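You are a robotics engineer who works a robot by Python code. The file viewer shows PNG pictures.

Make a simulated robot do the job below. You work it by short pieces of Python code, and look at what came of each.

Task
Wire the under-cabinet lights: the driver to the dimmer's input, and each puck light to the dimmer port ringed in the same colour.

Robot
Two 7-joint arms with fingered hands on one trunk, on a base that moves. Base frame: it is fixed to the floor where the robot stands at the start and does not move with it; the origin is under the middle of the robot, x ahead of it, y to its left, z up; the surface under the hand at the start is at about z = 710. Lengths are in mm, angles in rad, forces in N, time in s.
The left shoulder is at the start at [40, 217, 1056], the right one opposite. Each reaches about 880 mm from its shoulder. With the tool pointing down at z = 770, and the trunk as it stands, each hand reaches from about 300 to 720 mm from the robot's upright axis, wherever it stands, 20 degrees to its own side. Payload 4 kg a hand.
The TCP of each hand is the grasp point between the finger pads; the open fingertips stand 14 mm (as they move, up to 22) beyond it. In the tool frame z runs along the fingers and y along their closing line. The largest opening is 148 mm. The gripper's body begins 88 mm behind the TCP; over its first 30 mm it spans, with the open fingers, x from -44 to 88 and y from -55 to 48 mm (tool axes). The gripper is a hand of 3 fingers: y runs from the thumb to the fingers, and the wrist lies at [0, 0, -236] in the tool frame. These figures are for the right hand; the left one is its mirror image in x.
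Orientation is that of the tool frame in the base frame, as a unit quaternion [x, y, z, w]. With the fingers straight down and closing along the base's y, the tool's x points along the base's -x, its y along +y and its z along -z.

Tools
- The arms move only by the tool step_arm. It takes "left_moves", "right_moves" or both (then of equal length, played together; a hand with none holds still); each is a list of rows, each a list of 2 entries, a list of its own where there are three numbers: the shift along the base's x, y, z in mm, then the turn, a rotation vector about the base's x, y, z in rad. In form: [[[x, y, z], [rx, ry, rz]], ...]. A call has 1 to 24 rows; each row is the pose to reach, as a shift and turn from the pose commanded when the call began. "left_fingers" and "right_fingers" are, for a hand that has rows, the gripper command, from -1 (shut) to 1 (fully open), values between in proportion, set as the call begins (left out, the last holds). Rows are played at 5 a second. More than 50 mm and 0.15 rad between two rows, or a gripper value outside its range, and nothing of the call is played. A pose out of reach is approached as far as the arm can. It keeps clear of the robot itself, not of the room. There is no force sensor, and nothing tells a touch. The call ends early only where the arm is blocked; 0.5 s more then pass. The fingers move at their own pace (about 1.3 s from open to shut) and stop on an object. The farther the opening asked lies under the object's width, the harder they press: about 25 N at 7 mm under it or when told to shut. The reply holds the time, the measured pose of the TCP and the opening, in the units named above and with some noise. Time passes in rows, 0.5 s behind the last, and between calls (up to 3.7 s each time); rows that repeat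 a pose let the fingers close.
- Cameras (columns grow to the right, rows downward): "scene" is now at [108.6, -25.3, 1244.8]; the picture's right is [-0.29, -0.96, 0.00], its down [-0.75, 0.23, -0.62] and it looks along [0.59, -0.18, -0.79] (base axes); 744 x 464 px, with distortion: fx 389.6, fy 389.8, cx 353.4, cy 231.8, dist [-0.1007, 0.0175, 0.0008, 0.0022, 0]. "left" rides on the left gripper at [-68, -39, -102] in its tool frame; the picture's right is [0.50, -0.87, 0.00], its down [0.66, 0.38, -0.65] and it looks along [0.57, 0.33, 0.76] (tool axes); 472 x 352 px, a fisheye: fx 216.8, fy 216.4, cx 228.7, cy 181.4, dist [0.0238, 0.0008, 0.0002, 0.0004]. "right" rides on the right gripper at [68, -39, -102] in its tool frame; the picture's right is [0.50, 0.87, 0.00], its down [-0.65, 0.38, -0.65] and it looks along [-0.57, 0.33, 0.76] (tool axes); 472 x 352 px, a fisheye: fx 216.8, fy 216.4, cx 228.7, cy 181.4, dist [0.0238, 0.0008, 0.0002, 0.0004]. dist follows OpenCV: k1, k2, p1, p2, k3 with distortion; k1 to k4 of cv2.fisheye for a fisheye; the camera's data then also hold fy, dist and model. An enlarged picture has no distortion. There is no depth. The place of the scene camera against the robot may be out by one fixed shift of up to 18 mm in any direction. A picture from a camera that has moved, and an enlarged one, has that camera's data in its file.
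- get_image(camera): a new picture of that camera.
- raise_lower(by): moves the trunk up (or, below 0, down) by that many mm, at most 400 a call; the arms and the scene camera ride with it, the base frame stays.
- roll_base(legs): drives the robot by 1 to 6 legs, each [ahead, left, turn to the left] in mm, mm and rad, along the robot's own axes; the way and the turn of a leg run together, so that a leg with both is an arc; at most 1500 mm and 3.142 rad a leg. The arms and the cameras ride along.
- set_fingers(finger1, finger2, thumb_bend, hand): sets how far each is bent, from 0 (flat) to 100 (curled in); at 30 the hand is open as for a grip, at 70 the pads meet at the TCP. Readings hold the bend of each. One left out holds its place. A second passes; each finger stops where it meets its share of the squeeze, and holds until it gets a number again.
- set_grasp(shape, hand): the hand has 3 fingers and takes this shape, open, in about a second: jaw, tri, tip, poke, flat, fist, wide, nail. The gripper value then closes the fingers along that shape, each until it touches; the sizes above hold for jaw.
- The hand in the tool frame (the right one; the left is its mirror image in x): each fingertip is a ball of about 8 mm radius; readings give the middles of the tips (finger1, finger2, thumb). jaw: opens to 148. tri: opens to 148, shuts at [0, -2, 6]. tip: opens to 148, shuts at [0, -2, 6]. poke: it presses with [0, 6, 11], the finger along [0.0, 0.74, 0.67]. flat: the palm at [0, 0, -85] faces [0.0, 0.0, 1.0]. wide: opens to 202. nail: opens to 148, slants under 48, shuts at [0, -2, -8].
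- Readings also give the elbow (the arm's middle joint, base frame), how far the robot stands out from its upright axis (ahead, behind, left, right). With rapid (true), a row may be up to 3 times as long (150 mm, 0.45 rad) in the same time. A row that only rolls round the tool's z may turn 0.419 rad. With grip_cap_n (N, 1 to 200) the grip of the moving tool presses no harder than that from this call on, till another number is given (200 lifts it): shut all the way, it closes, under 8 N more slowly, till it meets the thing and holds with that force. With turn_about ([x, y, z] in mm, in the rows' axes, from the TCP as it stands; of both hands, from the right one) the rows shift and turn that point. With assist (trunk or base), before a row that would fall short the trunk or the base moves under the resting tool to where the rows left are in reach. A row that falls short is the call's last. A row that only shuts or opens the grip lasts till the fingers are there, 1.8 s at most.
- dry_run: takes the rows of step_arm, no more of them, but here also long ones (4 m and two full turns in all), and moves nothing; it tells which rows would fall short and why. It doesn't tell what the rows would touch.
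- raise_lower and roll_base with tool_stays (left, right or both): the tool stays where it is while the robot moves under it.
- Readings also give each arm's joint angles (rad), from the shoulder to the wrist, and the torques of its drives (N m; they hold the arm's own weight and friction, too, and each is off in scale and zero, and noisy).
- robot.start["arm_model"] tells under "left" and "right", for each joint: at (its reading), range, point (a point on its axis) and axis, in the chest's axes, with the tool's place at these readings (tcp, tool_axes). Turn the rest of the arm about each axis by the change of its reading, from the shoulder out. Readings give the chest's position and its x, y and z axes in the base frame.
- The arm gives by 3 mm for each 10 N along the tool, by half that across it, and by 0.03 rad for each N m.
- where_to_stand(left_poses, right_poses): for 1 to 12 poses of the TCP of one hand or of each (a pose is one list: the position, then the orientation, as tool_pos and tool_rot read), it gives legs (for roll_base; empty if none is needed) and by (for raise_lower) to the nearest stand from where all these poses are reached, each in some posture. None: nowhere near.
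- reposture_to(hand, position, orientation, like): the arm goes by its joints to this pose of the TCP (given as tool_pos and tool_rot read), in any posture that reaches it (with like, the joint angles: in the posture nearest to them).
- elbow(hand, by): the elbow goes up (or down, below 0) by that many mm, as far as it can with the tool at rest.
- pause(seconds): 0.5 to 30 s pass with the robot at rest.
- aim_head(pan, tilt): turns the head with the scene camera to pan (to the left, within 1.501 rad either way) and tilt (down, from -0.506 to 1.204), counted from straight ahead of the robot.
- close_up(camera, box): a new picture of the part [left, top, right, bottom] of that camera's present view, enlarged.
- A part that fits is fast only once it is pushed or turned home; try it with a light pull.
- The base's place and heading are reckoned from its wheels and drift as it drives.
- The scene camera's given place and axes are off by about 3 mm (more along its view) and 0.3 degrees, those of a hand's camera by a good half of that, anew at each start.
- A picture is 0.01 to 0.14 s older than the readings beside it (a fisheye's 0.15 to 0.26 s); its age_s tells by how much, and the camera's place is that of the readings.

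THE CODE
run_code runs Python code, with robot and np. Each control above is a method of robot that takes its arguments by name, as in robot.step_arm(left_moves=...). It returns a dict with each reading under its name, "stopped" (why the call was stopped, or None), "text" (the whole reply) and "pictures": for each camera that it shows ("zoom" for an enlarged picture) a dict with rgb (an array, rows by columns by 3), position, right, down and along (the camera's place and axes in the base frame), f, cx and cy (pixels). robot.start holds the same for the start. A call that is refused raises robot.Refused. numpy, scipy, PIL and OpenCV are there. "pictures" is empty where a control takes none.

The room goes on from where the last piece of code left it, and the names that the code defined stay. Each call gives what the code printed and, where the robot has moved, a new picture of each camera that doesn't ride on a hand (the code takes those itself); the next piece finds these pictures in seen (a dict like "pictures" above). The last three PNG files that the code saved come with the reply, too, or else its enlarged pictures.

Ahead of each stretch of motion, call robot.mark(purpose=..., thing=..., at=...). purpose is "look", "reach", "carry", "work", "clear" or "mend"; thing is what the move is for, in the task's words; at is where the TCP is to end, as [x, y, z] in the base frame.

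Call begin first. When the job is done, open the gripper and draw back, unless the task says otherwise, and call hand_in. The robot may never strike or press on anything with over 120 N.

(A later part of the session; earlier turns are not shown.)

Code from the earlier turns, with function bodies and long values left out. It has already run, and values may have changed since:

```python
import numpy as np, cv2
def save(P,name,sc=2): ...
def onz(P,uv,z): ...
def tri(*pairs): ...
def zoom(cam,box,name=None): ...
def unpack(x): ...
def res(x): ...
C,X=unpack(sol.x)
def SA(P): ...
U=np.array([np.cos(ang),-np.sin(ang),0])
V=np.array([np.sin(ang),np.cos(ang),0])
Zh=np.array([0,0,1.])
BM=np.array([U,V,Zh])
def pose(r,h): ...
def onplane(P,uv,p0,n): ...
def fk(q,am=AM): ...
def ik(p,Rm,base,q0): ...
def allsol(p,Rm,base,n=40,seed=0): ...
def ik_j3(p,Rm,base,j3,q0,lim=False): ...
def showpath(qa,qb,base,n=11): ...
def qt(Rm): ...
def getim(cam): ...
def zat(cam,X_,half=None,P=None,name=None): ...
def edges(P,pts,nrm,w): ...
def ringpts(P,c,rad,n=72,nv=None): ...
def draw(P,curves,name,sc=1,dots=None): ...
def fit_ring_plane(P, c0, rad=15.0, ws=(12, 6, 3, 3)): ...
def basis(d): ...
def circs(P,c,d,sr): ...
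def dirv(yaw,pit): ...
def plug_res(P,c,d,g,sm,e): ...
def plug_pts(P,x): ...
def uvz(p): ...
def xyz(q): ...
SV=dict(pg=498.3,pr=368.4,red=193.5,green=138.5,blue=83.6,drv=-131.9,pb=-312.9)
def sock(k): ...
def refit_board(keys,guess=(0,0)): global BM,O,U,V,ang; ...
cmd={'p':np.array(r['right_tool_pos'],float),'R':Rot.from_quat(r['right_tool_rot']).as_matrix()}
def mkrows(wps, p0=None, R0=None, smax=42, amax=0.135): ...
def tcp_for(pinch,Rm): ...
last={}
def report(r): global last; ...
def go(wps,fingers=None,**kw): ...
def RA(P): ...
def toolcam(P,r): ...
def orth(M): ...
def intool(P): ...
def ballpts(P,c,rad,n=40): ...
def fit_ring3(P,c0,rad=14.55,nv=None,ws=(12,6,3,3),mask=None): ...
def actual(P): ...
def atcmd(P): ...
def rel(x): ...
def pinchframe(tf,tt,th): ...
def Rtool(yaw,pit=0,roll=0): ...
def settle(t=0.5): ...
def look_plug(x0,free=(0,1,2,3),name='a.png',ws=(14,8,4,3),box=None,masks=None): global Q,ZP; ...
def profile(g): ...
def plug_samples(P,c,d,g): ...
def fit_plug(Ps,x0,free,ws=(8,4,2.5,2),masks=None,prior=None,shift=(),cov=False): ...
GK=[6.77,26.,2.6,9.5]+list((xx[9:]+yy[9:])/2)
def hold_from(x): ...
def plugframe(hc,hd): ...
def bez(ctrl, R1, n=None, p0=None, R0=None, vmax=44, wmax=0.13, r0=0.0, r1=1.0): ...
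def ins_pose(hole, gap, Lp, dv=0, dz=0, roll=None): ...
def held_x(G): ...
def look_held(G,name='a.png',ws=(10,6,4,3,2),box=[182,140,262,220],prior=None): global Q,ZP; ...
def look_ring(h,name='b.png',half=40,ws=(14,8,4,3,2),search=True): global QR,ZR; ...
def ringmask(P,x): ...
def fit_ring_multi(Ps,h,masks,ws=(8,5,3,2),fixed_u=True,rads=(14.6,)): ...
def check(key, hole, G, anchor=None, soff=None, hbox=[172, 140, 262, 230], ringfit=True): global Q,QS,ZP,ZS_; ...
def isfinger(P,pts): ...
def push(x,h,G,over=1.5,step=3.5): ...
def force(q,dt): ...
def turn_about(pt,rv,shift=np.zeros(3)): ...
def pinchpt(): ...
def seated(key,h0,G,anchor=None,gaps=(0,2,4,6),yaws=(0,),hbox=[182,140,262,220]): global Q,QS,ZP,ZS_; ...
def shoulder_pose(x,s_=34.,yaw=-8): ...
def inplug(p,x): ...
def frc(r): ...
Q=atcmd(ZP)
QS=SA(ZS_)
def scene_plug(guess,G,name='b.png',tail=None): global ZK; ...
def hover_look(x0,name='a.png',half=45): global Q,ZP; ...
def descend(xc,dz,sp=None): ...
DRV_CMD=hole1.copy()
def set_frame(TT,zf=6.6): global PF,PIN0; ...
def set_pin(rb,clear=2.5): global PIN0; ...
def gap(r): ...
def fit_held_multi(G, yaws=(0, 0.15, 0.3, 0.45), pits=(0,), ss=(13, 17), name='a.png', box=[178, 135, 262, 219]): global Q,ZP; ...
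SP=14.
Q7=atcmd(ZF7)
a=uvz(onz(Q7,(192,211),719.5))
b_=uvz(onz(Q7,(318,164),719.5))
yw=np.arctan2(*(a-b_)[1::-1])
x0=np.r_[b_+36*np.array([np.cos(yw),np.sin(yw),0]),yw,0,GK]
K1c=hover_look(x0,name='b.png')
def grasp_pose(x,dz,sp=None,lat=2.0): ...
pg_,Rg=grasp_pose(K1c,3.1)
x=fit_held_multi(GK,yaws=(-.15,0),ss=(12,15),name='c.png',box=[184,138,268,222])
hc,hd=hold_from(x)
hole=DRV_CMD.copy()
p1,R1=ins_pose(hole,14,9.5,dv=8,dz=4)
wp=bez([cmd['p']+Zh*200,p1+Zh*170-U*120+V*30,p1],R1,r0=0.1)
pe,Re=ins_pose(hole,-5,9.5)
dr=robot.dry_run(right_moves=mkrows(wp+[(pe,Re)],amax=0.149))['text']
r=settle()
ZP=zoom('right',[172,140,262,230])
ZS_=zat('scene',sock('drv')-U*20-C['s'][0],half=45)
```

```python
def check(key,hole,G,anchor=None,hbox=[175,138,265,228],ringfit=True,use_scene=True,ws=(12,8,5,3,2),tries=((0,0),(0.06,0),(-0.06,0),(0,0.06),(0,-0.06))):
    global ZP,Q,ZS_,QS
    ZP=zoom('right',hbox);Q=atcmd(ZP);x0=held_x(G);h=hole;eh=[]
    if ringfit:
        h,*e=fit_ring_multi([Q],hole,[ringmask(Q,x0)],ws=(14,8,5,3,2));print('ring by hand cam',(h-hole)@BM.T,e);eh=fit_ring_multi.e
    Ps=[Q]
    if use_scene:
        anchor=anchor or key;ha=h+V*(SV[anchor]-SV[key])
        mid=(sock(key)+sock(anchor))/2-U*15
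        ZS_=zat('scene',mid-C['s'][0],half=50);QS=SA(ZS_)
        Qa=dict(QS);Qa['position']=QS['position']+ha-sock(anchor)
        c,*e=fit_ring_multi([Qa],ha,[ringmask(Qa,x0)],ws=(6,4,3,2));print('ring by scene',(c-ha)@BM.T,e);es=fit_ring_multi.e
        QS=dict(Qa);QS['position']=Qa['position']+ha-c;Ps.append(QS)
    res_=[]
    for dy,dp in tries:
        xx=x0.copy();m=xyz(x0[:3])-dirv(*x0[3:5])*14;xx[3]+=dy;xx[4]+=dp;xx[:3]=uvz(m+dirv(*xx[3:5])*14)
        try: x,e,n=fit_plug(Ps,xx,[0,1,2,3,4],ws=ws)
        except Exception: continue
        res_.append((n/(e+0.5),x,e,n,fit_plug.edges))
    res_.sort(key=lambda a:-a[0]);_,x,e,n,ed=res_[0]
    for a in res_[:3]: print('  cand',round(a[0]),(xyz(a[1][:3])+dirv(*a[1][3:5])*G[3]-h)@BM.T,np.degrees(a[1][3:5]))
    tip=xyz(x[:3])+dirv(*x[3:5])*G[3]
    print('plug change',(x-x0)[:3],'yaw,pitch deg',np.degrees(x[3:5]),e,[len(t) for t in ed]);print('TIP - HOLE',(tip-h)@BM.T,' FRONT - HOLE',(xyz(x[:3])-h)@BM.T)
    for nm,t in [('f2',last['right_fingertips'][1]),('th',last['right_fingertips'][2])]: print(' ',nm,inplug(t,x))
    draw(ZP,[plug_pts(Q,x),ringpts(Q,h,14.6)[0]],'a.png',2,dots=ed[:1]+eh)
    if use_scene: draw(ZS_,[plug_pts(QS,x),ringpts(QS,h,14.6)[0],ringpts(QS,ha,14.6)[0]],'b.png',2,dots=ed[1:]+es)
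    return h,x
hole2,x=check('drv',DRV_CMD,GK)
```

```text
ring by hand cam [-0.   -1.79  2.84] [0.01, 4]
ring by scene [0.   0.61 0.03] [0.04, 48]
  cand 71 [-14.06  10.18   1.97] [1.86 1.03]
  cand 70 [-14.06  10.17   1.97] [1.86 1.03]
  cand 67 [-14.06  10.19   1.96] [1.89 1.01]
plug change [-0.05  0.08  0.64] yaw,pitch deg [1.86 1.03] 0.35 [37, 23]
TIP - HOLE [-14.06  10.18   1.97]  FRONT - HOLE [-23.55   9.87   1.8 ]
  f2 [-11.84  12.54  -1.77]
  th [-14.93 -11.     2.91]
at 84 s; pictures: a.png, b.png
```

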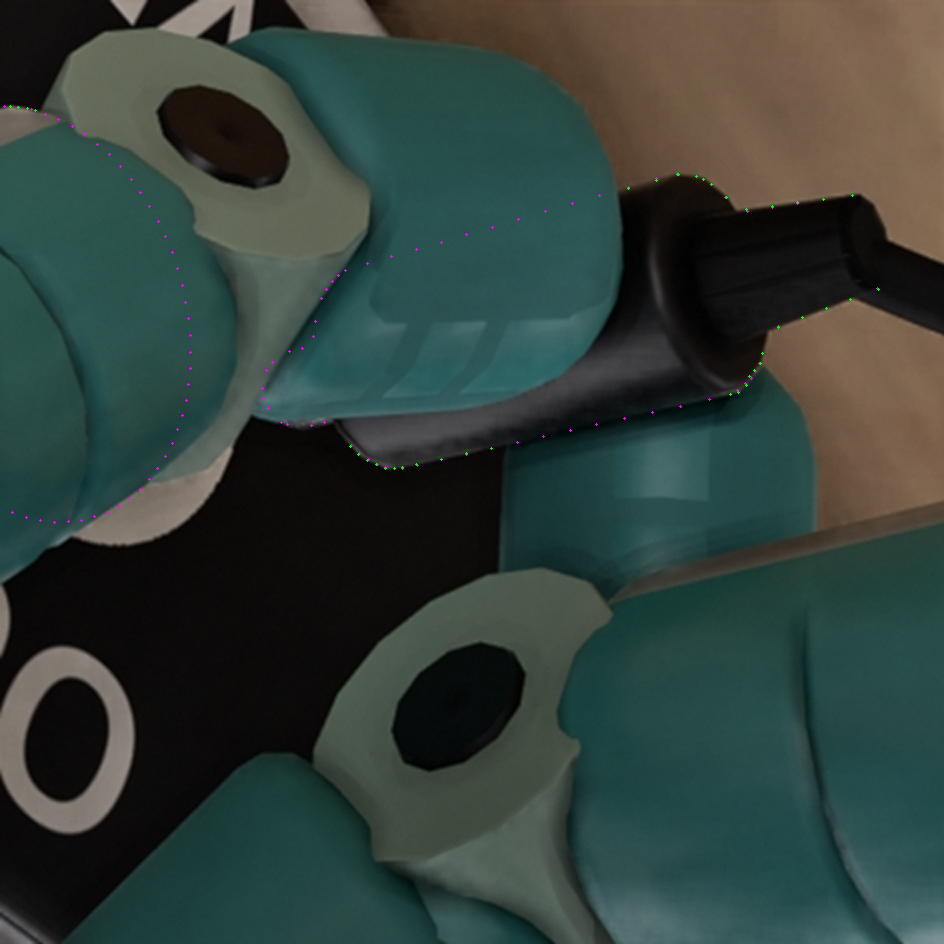

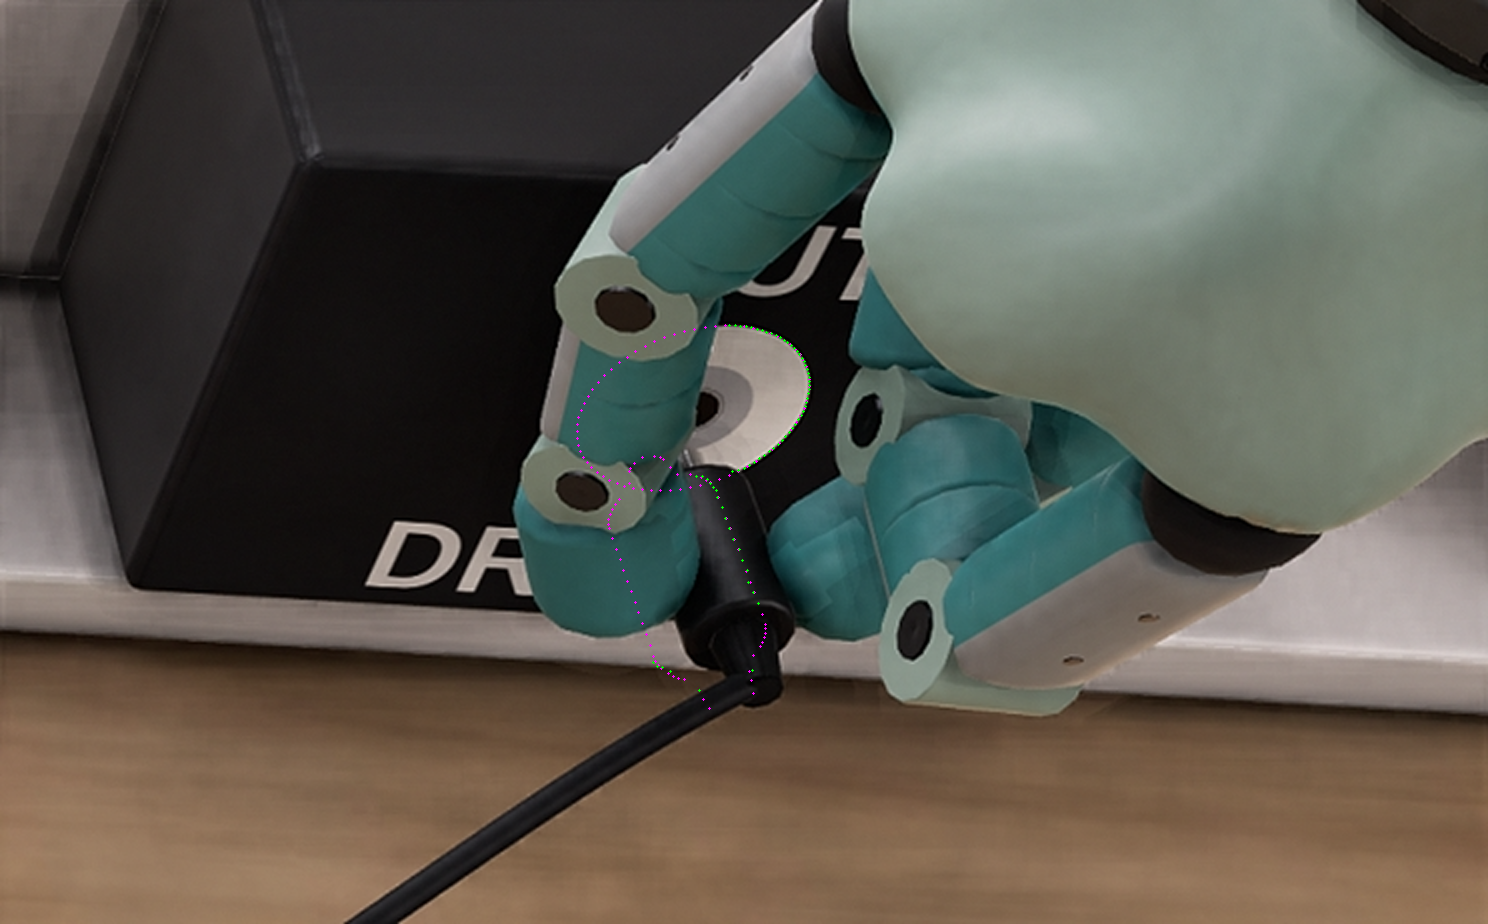

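```python
_frm=fit_ring_multi
def fit_ring_search(Ps,h,masks,grid=(0,-1.5,1.5,-3,3),ws=(8,4,3,2)):
    best=None
    for dv in grid:
        for dz in grid:
            try: c,e,n=_frm(Ps,h+V*dv+Zh*dz,masks,ws=ws)
            except Exception: continue
            if n<8 or np.linalg.norm(c-h)>7: continue
            sc=n/(e+0.25)
            if best is None or sc>best[0]: best=(sc,c,e,n,_frm.e)
    fit_ring_multi.e=best[4];return best[1:4]
def check(key,hole,G,anchor=None,hbox=[175,138,265,228],ringfit=True,use_scene=True,ws=(12,8,5,3,2),tries=((0,0),(0.06,0),(-0.06,0),(0,0.06),(0,-0.06))):
    global ZP,Q,ZS_,QS
    ZP=zoom('right',hbox);Q=atcmd(ZP);x0=held_x(G);h=hole;eh=[]
    if ringfit:
        h,*e=fit_ring_search([Q],hole,[ringmask(Q,x0)]);print('ring by hand cam',(h-hole)@BM.T,e);eh=fit_ring_multi.e
    Ps=[Q]
    if use_scene:
        anchor=anchor or key;ha=h+V*(SV[anchor]-SV[key])
        mid=(sock(key)+sock(anchor))/2-U*15
        ZS_=zat('scene',mid-C['s'][0],half=50);QS=SA(ZS_)
        Qa=dict(QS);Qa['position']=QS['position']+ha-sock(anchor)
        c,*e=fit_ring_search([Qa],ha,[ringmask(Qa,x0)],grid=(0,-1.5,1.5),ws=(4,3,2));print('ring by scene',(c-ha)@BM.T,e);es=fit_ring_multi.e
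        QS=dict(Qa);QS['position']=Qa['position']+ha-c;Ps.append(QS)
    res_=[]
    for dy,dp in tries:
        xx=x0.copy();m=xyz(x0[:3])-dirv(*x0[3:5])*14;xx[3]+=dy;xx[4]+=dp;xx[:3]=uvz(m+dirv(*xx[3:5])*14)
        try: x,e,n=fit_plug(Ps,xx,[0,1,2,3,4],ws=ws)
        except Exception: continue
        res_.append((n/(e+0.5),x,e,n,fit_plug.edges))
    res_.sort(key=lambda a:-a[0]);_,x,e,n,ed=res_[0]
    for a in res_[:3]: print('  cand',round(a[0]),(xyz(a[1][:3])+dirv(*a[1][3:5])*G[3]-h)@BM.T,np.degrees(a[1][3:5]))
    tip=xyz(x[:3])+dirv(*x[3:5])*G[3]
    print('plug change',(x-x0)[:3],'yaw,pitch deg',np.degrees(x[3:5]),e,[len(t) for t in ed]);print('TIP - HOLE',(tip-h)@BM.T,' FRONT - HOLE',(xyz(x[:3])-h)@BM.T)
    for nm,t in [('f2',last['right_fingertips'][1]),('th',last['right_fingertips'][2])]: print(' ',nm,inplug(t,x))
    draw(ZP,[plug_pts(Q,x),ringpts(Q,h,14.6)[0]],'a.png',2,dots=ed[:1]+eh)
    if use_scene: draw(ZS_,[plug_pts(QS,x),ringpts(QS,h,14.6)[0],ringpts(QS,ha,14.6)[0]],'b.png',2,dots=ed[1:]+es)
    return h,x
hole2,x=check('drv',DRV_CMD+V*1.5+Zh*0.5,GK)
```

```text
ring by hand cam [0.   2.08 0.33] [0.12, 24]
ring by scene [-0.    0.61  0.02] [0.04, 44]
  cand 81 [-12.96   5.79   3.14] [1.29 2.17]
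  cand 81 [-12.96   5.79   3.14] [1.29 2.17]
  cand 77 [-12.99   5.78   3.14] [1.27 2.16]
plug change [ 1.05  1.16 -0.39] yaw,pitch deg [1.29 2.17] 0.41 [37, 37]
TIP - HOLE [-12.96   5.79   3.14]  FRONT - HOLE [-22.45   5.58   2.78]
  f2 [-13.08  11.37  -0.45]
  th [-15.84 -12.21   4.28]
at 84 s; pictures: a.png, b.png
```

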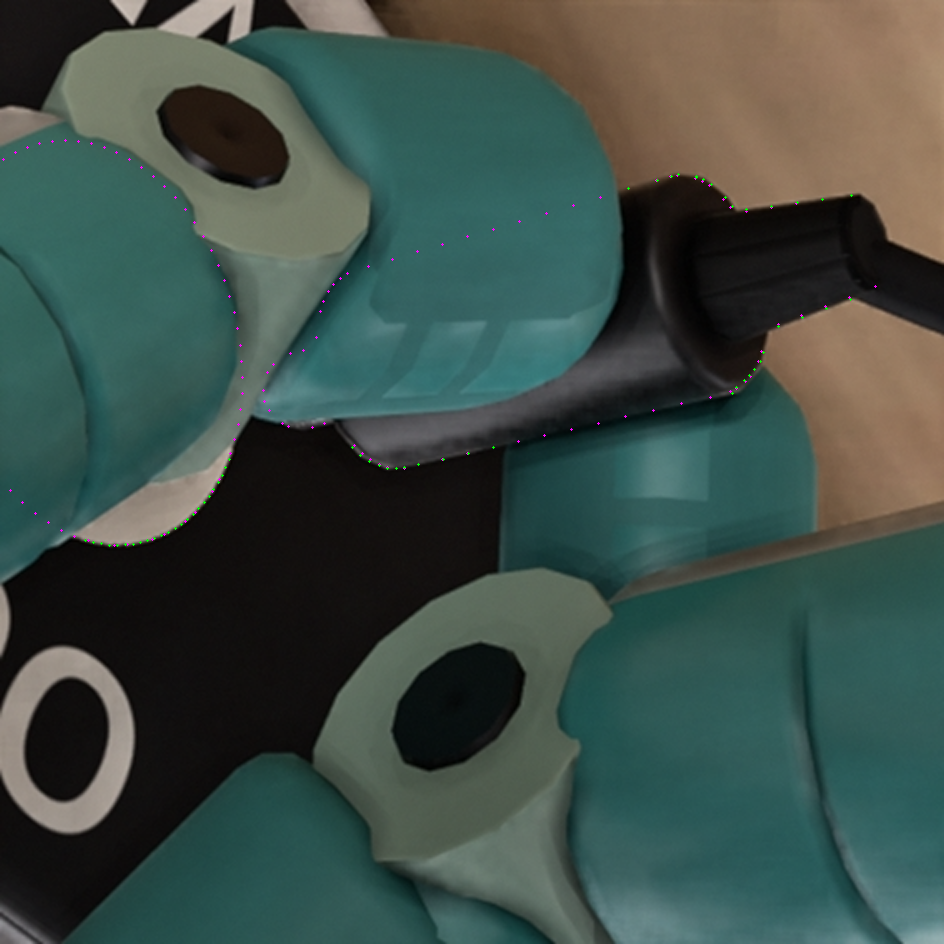

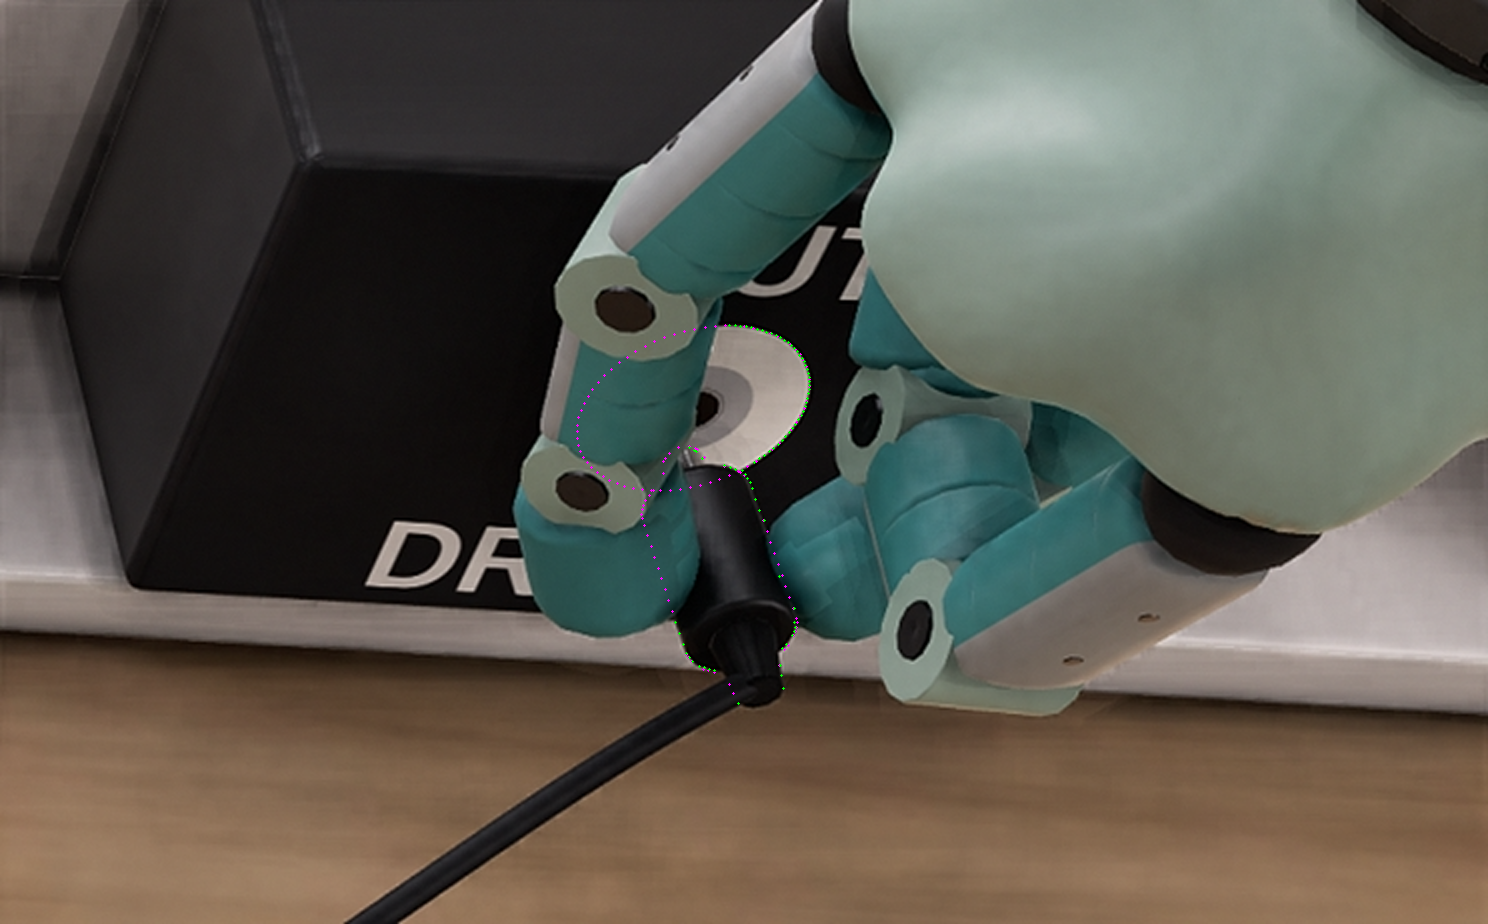

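```python
hc,hd=hold_from(x);HF=plugframe(hc,hd)
p2,R2=ins_pose(hole2,3,9.5)
r=go([(p2-U*4,R2,8),(p2,R2,4)]);r=settle()
hole3,x=check('drv',hole2,GK,tries=((0,0),))
t0=np.array(r['right_joint torques'])
```

```text
t 85.4 stopped None | tcp uvz [ 668.38 -135.4   770.7 ] meas-cmd [-0.49  0.85 -1.54] rot err mrad [ 5.74 -2.53 -3.62]
  bend [100.0, 63.0, 70.0] w 37.3 tips [[-17.7, -9.6, -46.7], [-11.8, 12.3, 9.7], [0.4, -7.6, 3.3]]
  q [1.504, 1.288, -1.682, 1.567, -2.114, 1.335, 1.401] tq [17.91, 1.21, 6.56, 0.42, -0.15, -0.07, 0.24] elbow [ 364.24 -292.92 1047.2 ] chest z 1059.2
t 85.9 stopped None | tcp uvz [ 668.08 -135.19  770.7 ] meas-cmd [-0.79  1.05 -1.54] rot err mrad [ 5.74 -2.53 -3.62]
  bend [100.0, 63.0, 70.0] w 37.3 tips [[-17.7, -9.6, -46.7], [-11.8, 12.3, 9.7], [0.4, -7.6, 3.3]]
  q [1.504, 1.288, -1.681, 1.569, -2.114, 1.335, 1.403] tq [18.06, 1.71, 6.26, -0.22, -0.1, -0.2, 0.19] elbow [ 361.49 -293.05 1046.2 ] chest z 1059.2
ring by hand cam [-0.   -2.29  0.79] [0.2, 43]
ring by scene [0.   0.61 0.04] [0.05, 42]
  cand 84 [-3.64  1.66 -0.16] [ 0.07 -0.24]
plug change [-0.64 -0.64  0.67] yaw,pitch deg [ 0.07 -0.24] 0.37 [37, 36]
TIP - HOLE [-3.64  1.66 -0.16]  FRONT - HOLE [-13.14   1.65  -0.12]
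  f2 [-12.42  12.03  -1.13]
  th [-15.23 -11.56   3.5 ]
at 86 s; pictures: scene, a.png, b.png
```

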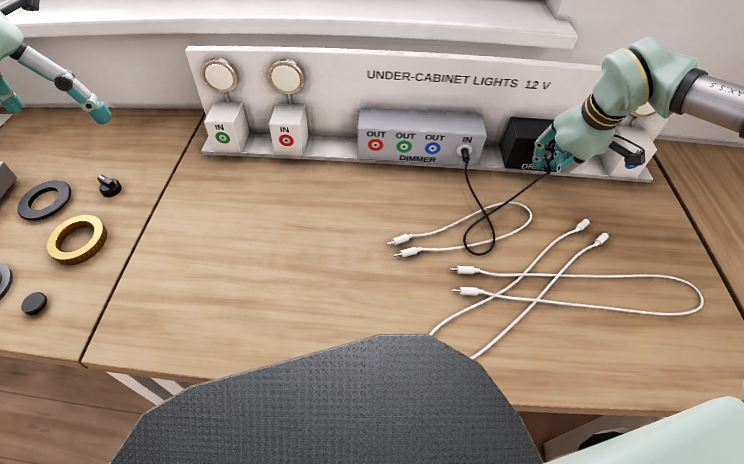

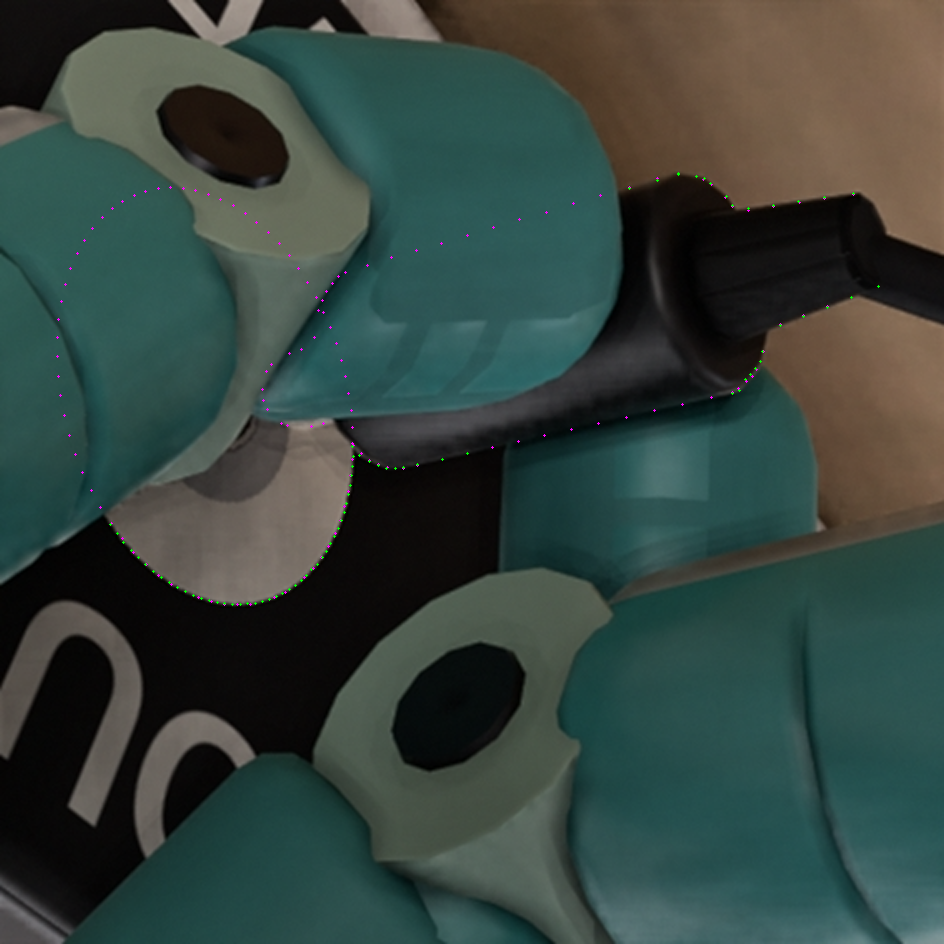

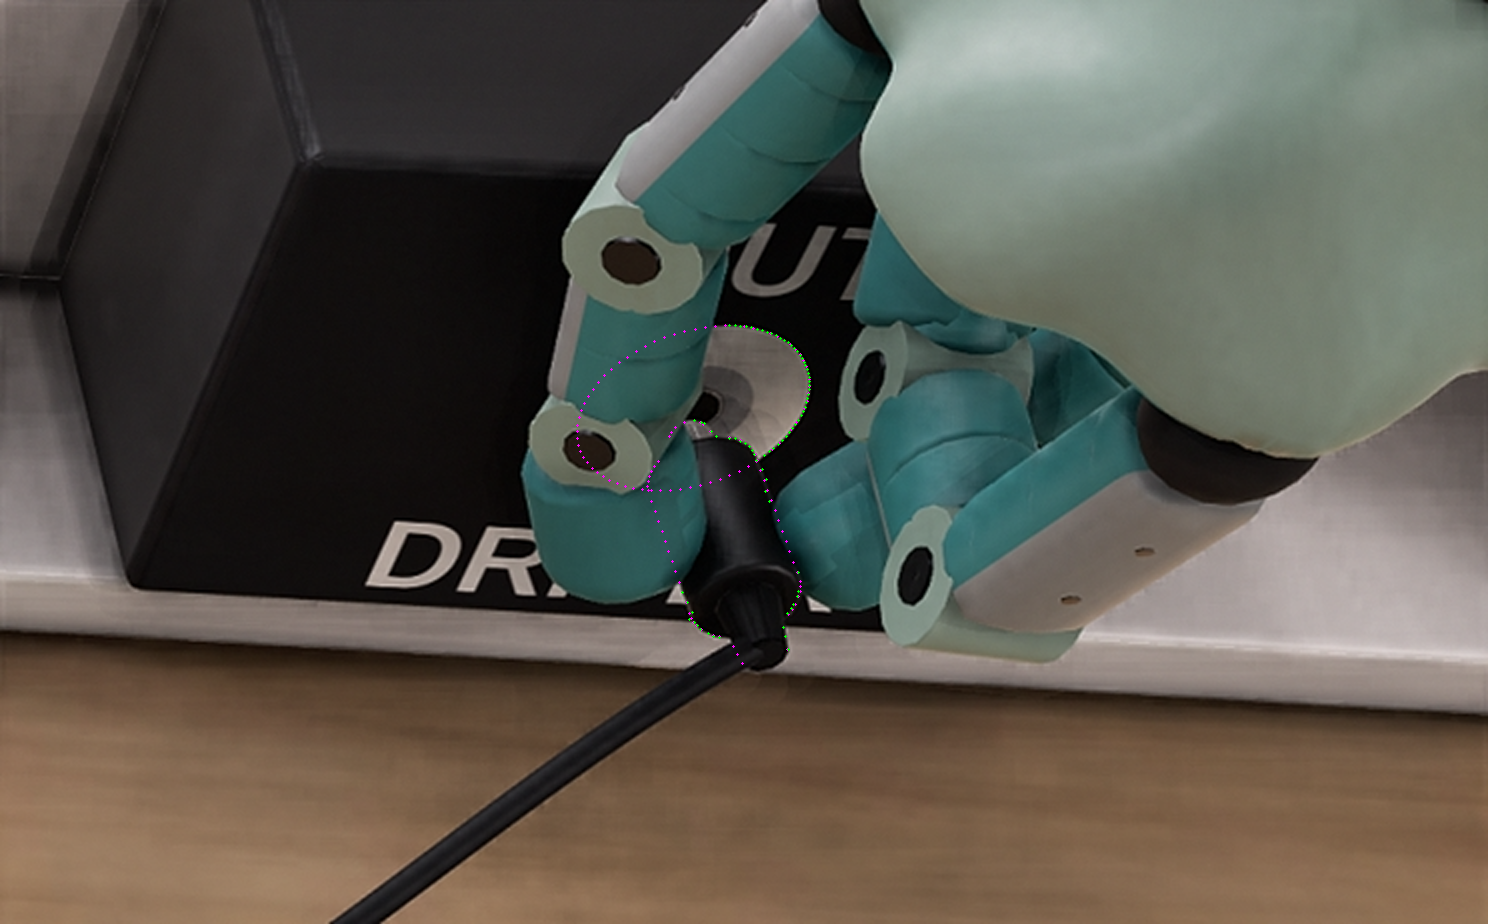

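```python
hc,hd=hold_from(x);HF=plugframe(hc,hd)
THING='black driver cable, plug into the driver output'
pt=cmd['p']-V*1.8+U*1.5+Zh*0.2
robot.mark(purpose='work',thing=THING,at=[float(v) for v in pt+U*10])
r=go([(pt,cmd['R'],3)]);r=settle();print(frc(r))
hole4,x=check('drv',hole3,GK)
```

```text
t 86.5 stopped None | tcp uvz [ 668.77 -136.1   769.6 ] meas-cmd [-1.6   1.94 -2.84] rot err mrad [ 5.74 -2.53 -3.62]
  bend [100.0, 63.0, 70.0] w 37.3 tips [[-17.7, -9.6, -46.7], [-11.8, 12.3, 9.7], [0.4, -7.6, 3.3]]
  q [1.504, 1.288, -1.681, 1.562, -2.11, 1.333, 1.396] tq [17.18, 0.54, 6.78, -0.18, -0.03, -0.32, 0.15] elbow [ 361.12 -291.59 1048.6 ] chest z 1059.2
t 87.0 stopped None | tcp uvz [ 668.77 -136.1   769.5 ] meas-cmd [-1.6   1.94 -2.94] rot err mrad [ 5.74 -2.53 -3.62]
  bend [100.0, 63.0, 70.0] w 37.3 tips [[-17.7, -9.6, -46.7], [-11.8, 12.3, 9.7], [0.4, -7.6, 3.3]]
  q [1.504, 1.286, -1.681, 1.56, -2.11, 1.333, 1.396] tq [17.71, 0.7, 6.65, 0.01, -0.09, -0.29, 0.19] elbow [ 361.12 -291.59 1048.6 ] chest z 1059.2
[ 0.51  0.68 -0.19]
ring by hand cam [ 0.   -0.42  0.01] [0.11, 42]
ring by scene [ 0.    0.5  -0.05] [0.04, 38]
  cand 86 [-2.21  0.32 -0.05] [ 0.23 -0.44]
  cand 86 [-2.21  0.32 -0.05] [ 0.24 -0.44]
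  cand 86 [-2.21  0.32 -0.05] [ 0.24 -0.44]
plug change [-0.07  0.01 -0.04] yaw,pitch deg [ 0.23 -0.44] 0.36 [37, 37]
TIP - HOLE [-2.21  0.32 -0.05]  FRONT - HOLE [-11.71   0.29   0.03]
  f2 [-12.32  12.05  -1.14]
  th [-15.21 -11.53   3.49]
at 87 s; pictures: scene, a.png, b.png
```

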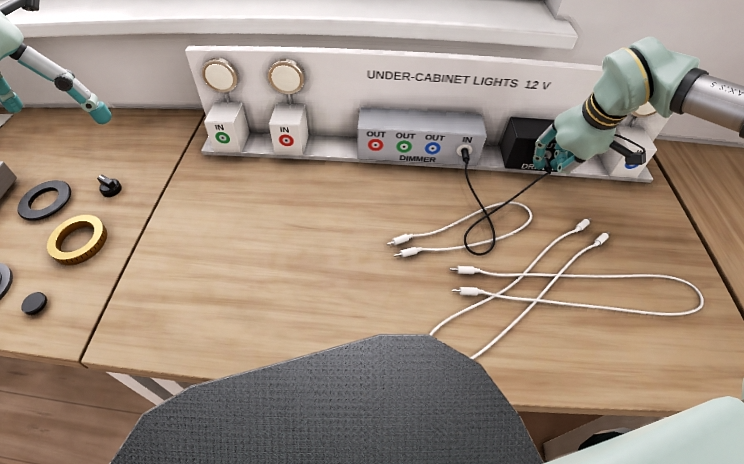

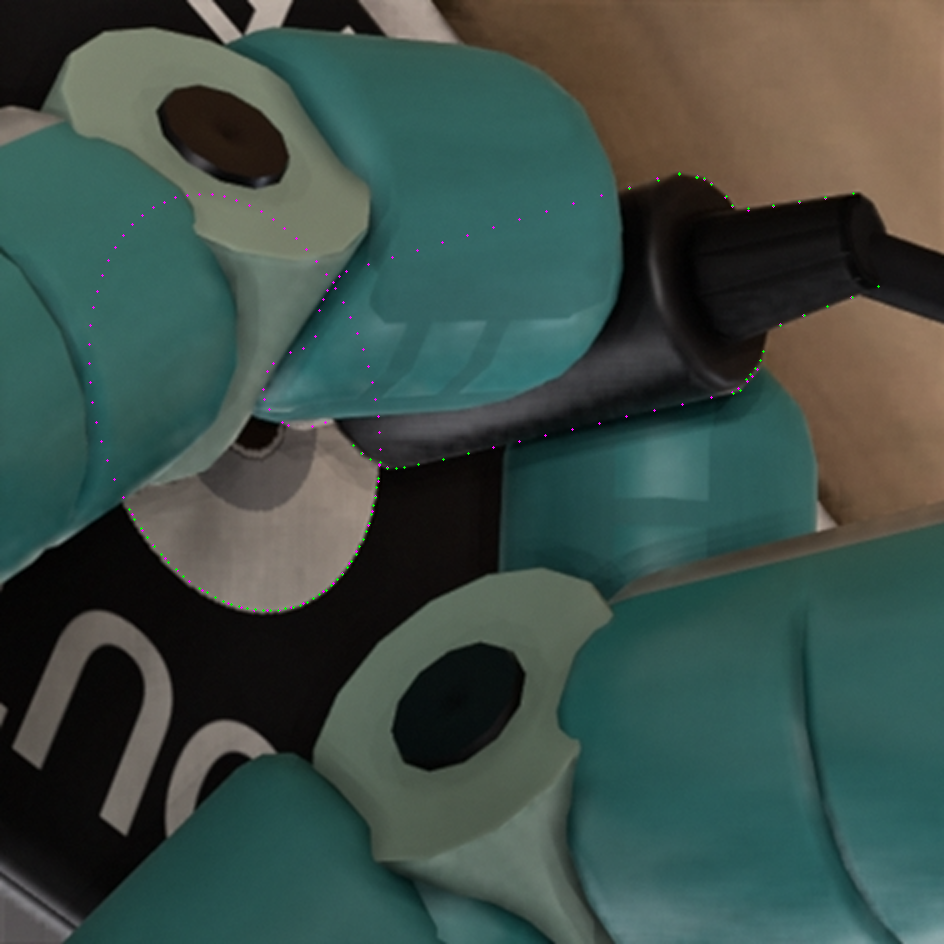

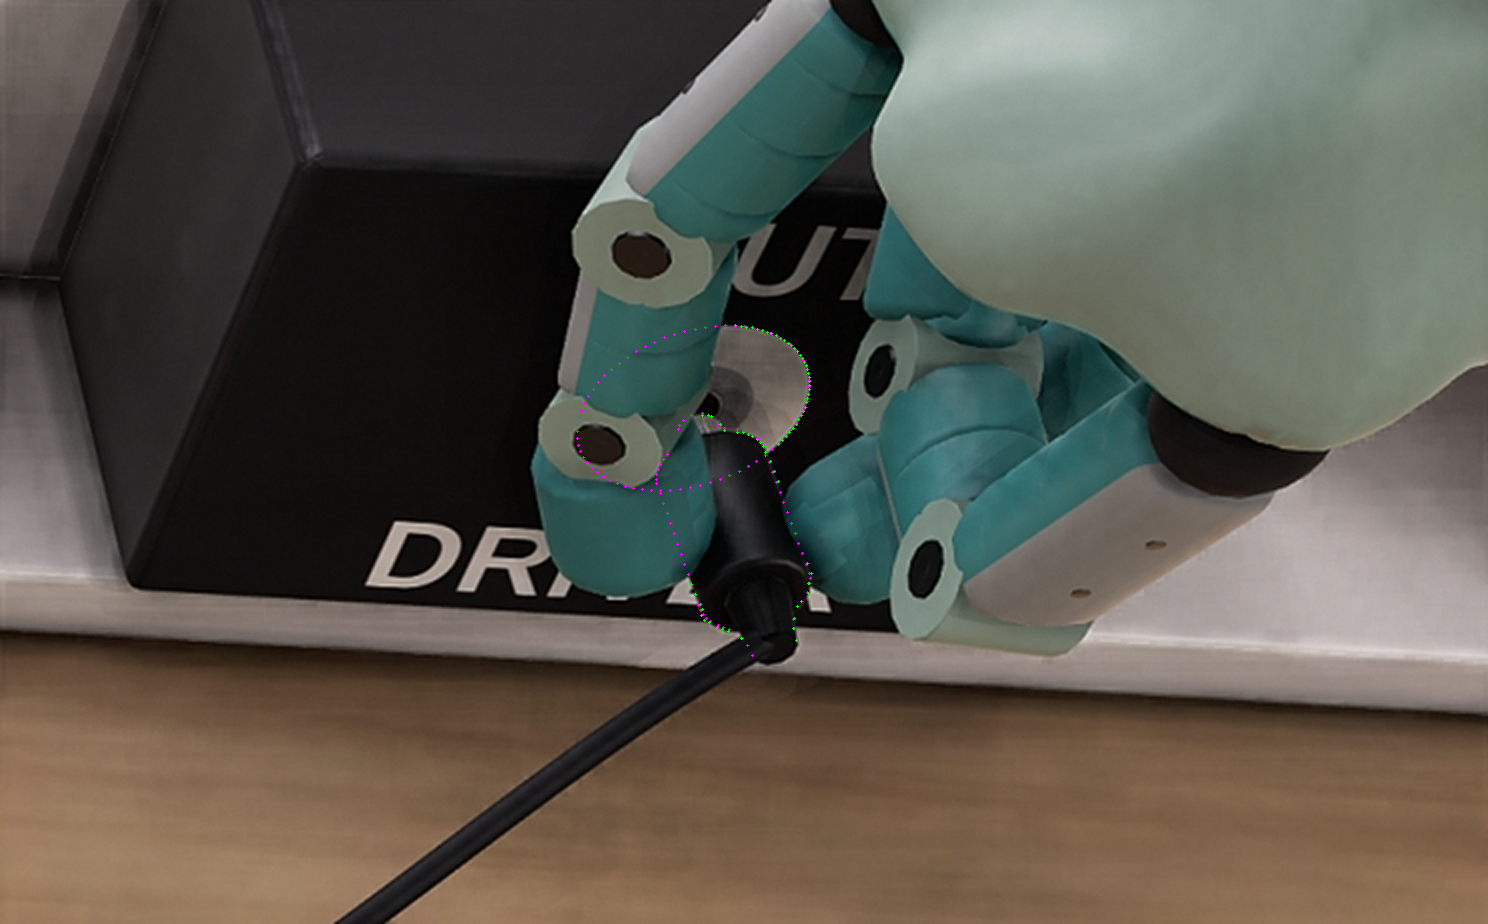

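```python
p0=cmd['p'].copy()
r=go([(p0+U*6-V*0.3,cmd['R'],3),(p0+U*10.5-V*0.3+Zh*1.2,cmd['R'],2.3)]);r=settle();print(frc(r),gap(r))
h5,x=seated('drv',hole4,GK,gaps=(3,5,7,9))
for nm,t in [('f2',last['right_fingertips'][1]),('th',last['right_fingertips'][2])]: print(' ',nm,inplug(t,x))
```

```text
t 88.7 stopped None | tcp uvz [ 676.81 -137.62  771.6 ] meas-cmd [-4.06  0.72 -2.04] rot err mrad [ 6.1   2.22 -5.58]
  bend [100.0, 64.0, 70.0] w 37.1 tips [[-17.7, -9.6, -46.7], [-10.3, 12.9, 10.1], [0.1, -7.0, 2.8]]
  q [1.504, 1.267, -1.677, 1.513, -2.093, 1.339, 1.363] tq [19.98, -0.08, 7.6, -0.99, -0.44, -1.37, 0.21] elbow [ 369.94 -285.9  1048.9 ] chest z 1058.4
t 89.2 stopped None | tcp uvz [ 677.   -137.55  771.6 ] meas-cmd [-3.87  0.79 -2.04] rot err mrad [ 5.25  4.01 -5.66]
  bend [100.0, 64.0, 70.0] w 37.1 tips [[-17.7, -9.6, -46.7], [-10.3, 12.9, 10.1], [0.1, -7.0, 2.8]]
  q [1.504, 1.265, -1.677, 1.513, -2.094, 1.339, 1.365] tq [20.42, -0.6, 7.87, -0.94, -0.47, -1.53, 0.3] elbow [ 369.94 -285.9  1048.9 ] chest z 1058.4
[ 6.46  2.53 -0.28] 23.610590843941196
ring by hand cam [ 0.   -1.37  2.56] [0.26, 46]
ring by scene [0.   0.69 0.03] [0.05, 32]
yaw,pitch deg [ 6.3 -4.3] (0.62, 61)  FRONT - HOLE [-5.15  0.65 -0.64]
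  f2 [-8.2  13.55 -3.21]
  th [-12.64  -8.94   2.47]
at 89 s; pictures: scene, a.png, b.png
```

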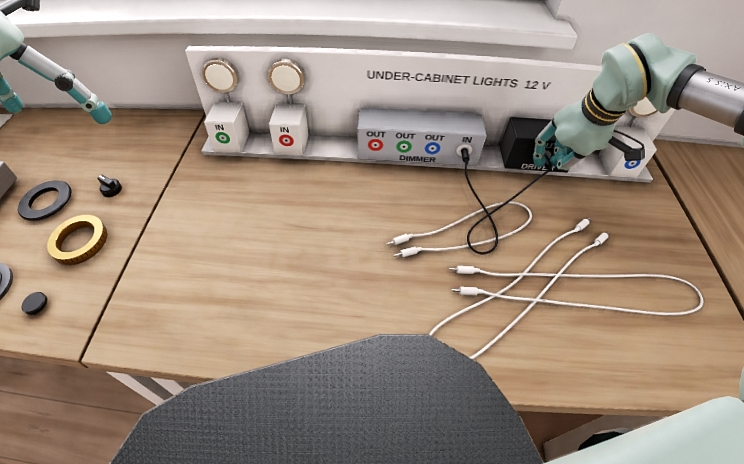

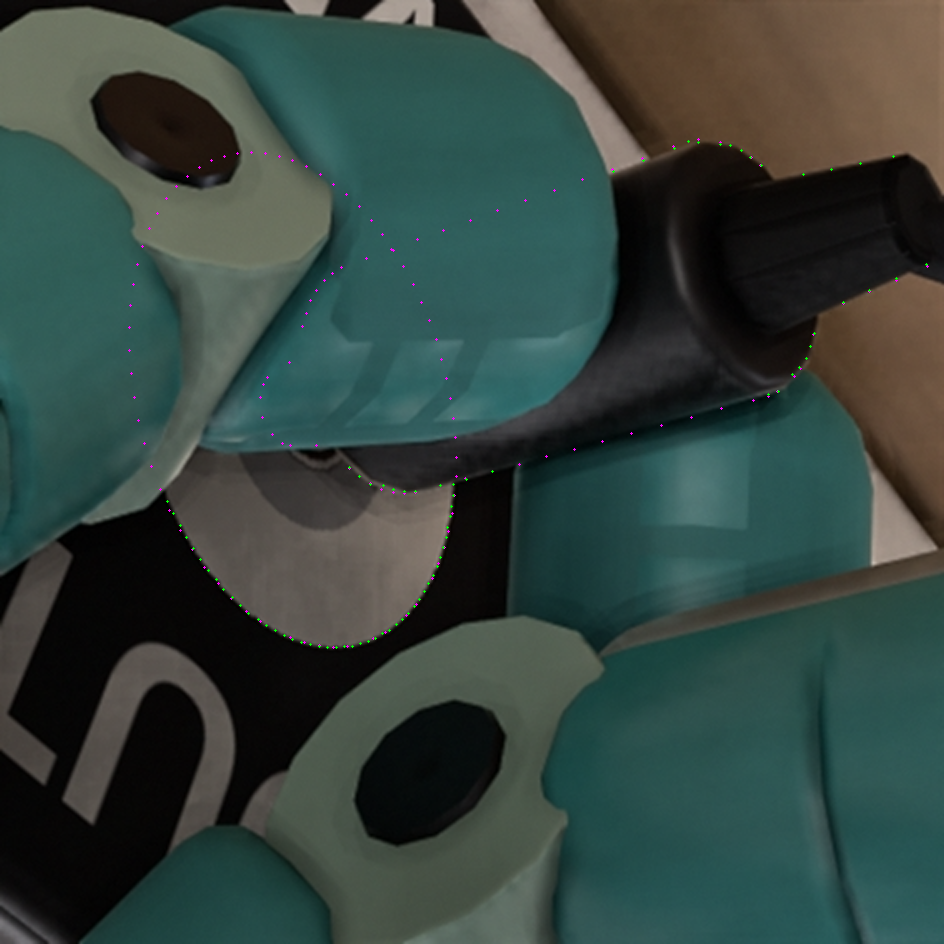

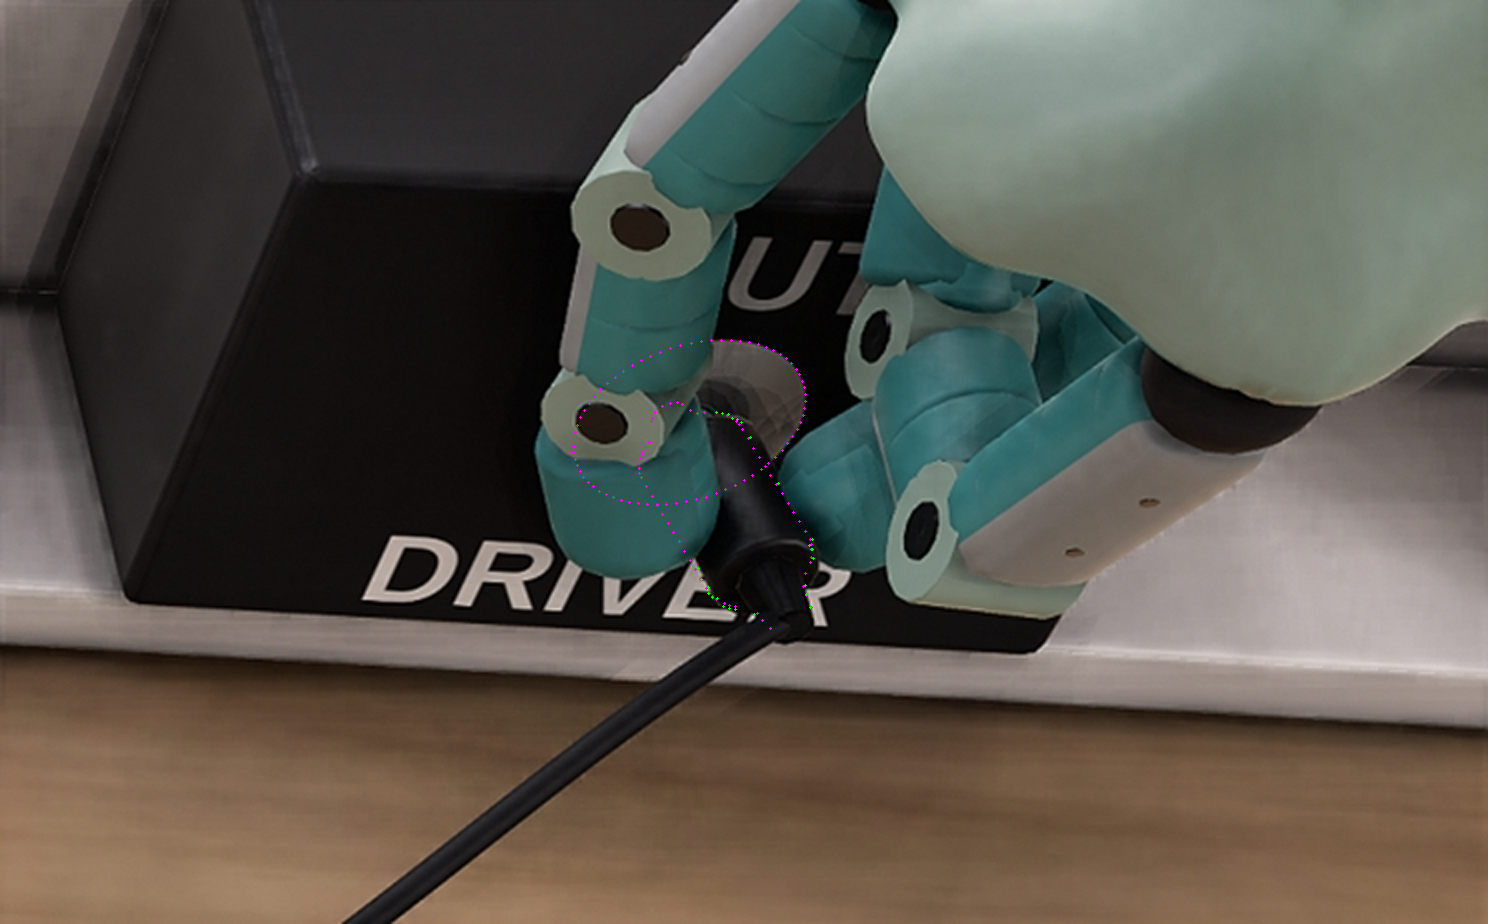

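```python
p1,R1=turn_about(pinchpt(),Zh*np.radians(-6),U*3+Zh*0.3+V*0.5)
r=go([(p1,R1,1.6)]);r=settle();print(frc(r),gap(r))
h6,x=seated('drv',h5,GK,gaps=(2,4,6))
```

```text
t 90.2 stopped None | tcp uvz [ 680.28 -136.34  772.9 ] meas-cmd [-3.06  0.98 -1.04] rot err mrad [ 4.64  5.41 -0.17]
  bend [100.0, 65.0, 70.0] w 37.1 tips [[-17.7, -9.6, -46.7], [-8.3, 14.0, 8.7], [0.1, -7.0, 2.8]]
  q [1.504, 1.25, -1.674, 1.511, -2.135, 1.368, 1.478] tq [21.34, -0.84, 7.4, -1.04, -0.54, -1.6, 0.19] elbow [ 373.04 -281.54 1048.1 ] chest z 1058.4
t 90.7 stopped None | tcp uvz [ 680.28 -136.34  773.1 ] meas-cmd [-3.06  0.98 -0.84] rot err mrad [ 7.51  4.34 -1.77]
  bend [100.0, 65.0, 70.0] w 37.1 tips [[-17.7, -9.6, -46.7], [-8.3, 14.0, 8.7], [0.1, -7.0, 2.8]]
  q [1.504, 1.25, -1.674, 1.511, -2.135, 1.37, 1.478] tq [21.43, -0.38, 7.7, -1.3, -0.63, -1.71, 0.17] elbow [ 373.04 -281.54 1048.1 ] chest z 1058.4
[ 7.4   2.3  -0.37] 23.374558819365983
ring by hand cam [ 0.   -0.01 -0.42] [0.44, 43]
ring by scene [-0.    0.62  0.06] [0.04, 27]
yaw,pitch deg [ 3.58 -5.26] (0.7, 67)  FRONT - HOLE [-4.6   0.37  0.03]
at 91 s; pictures: scene, a.png, b.png
```

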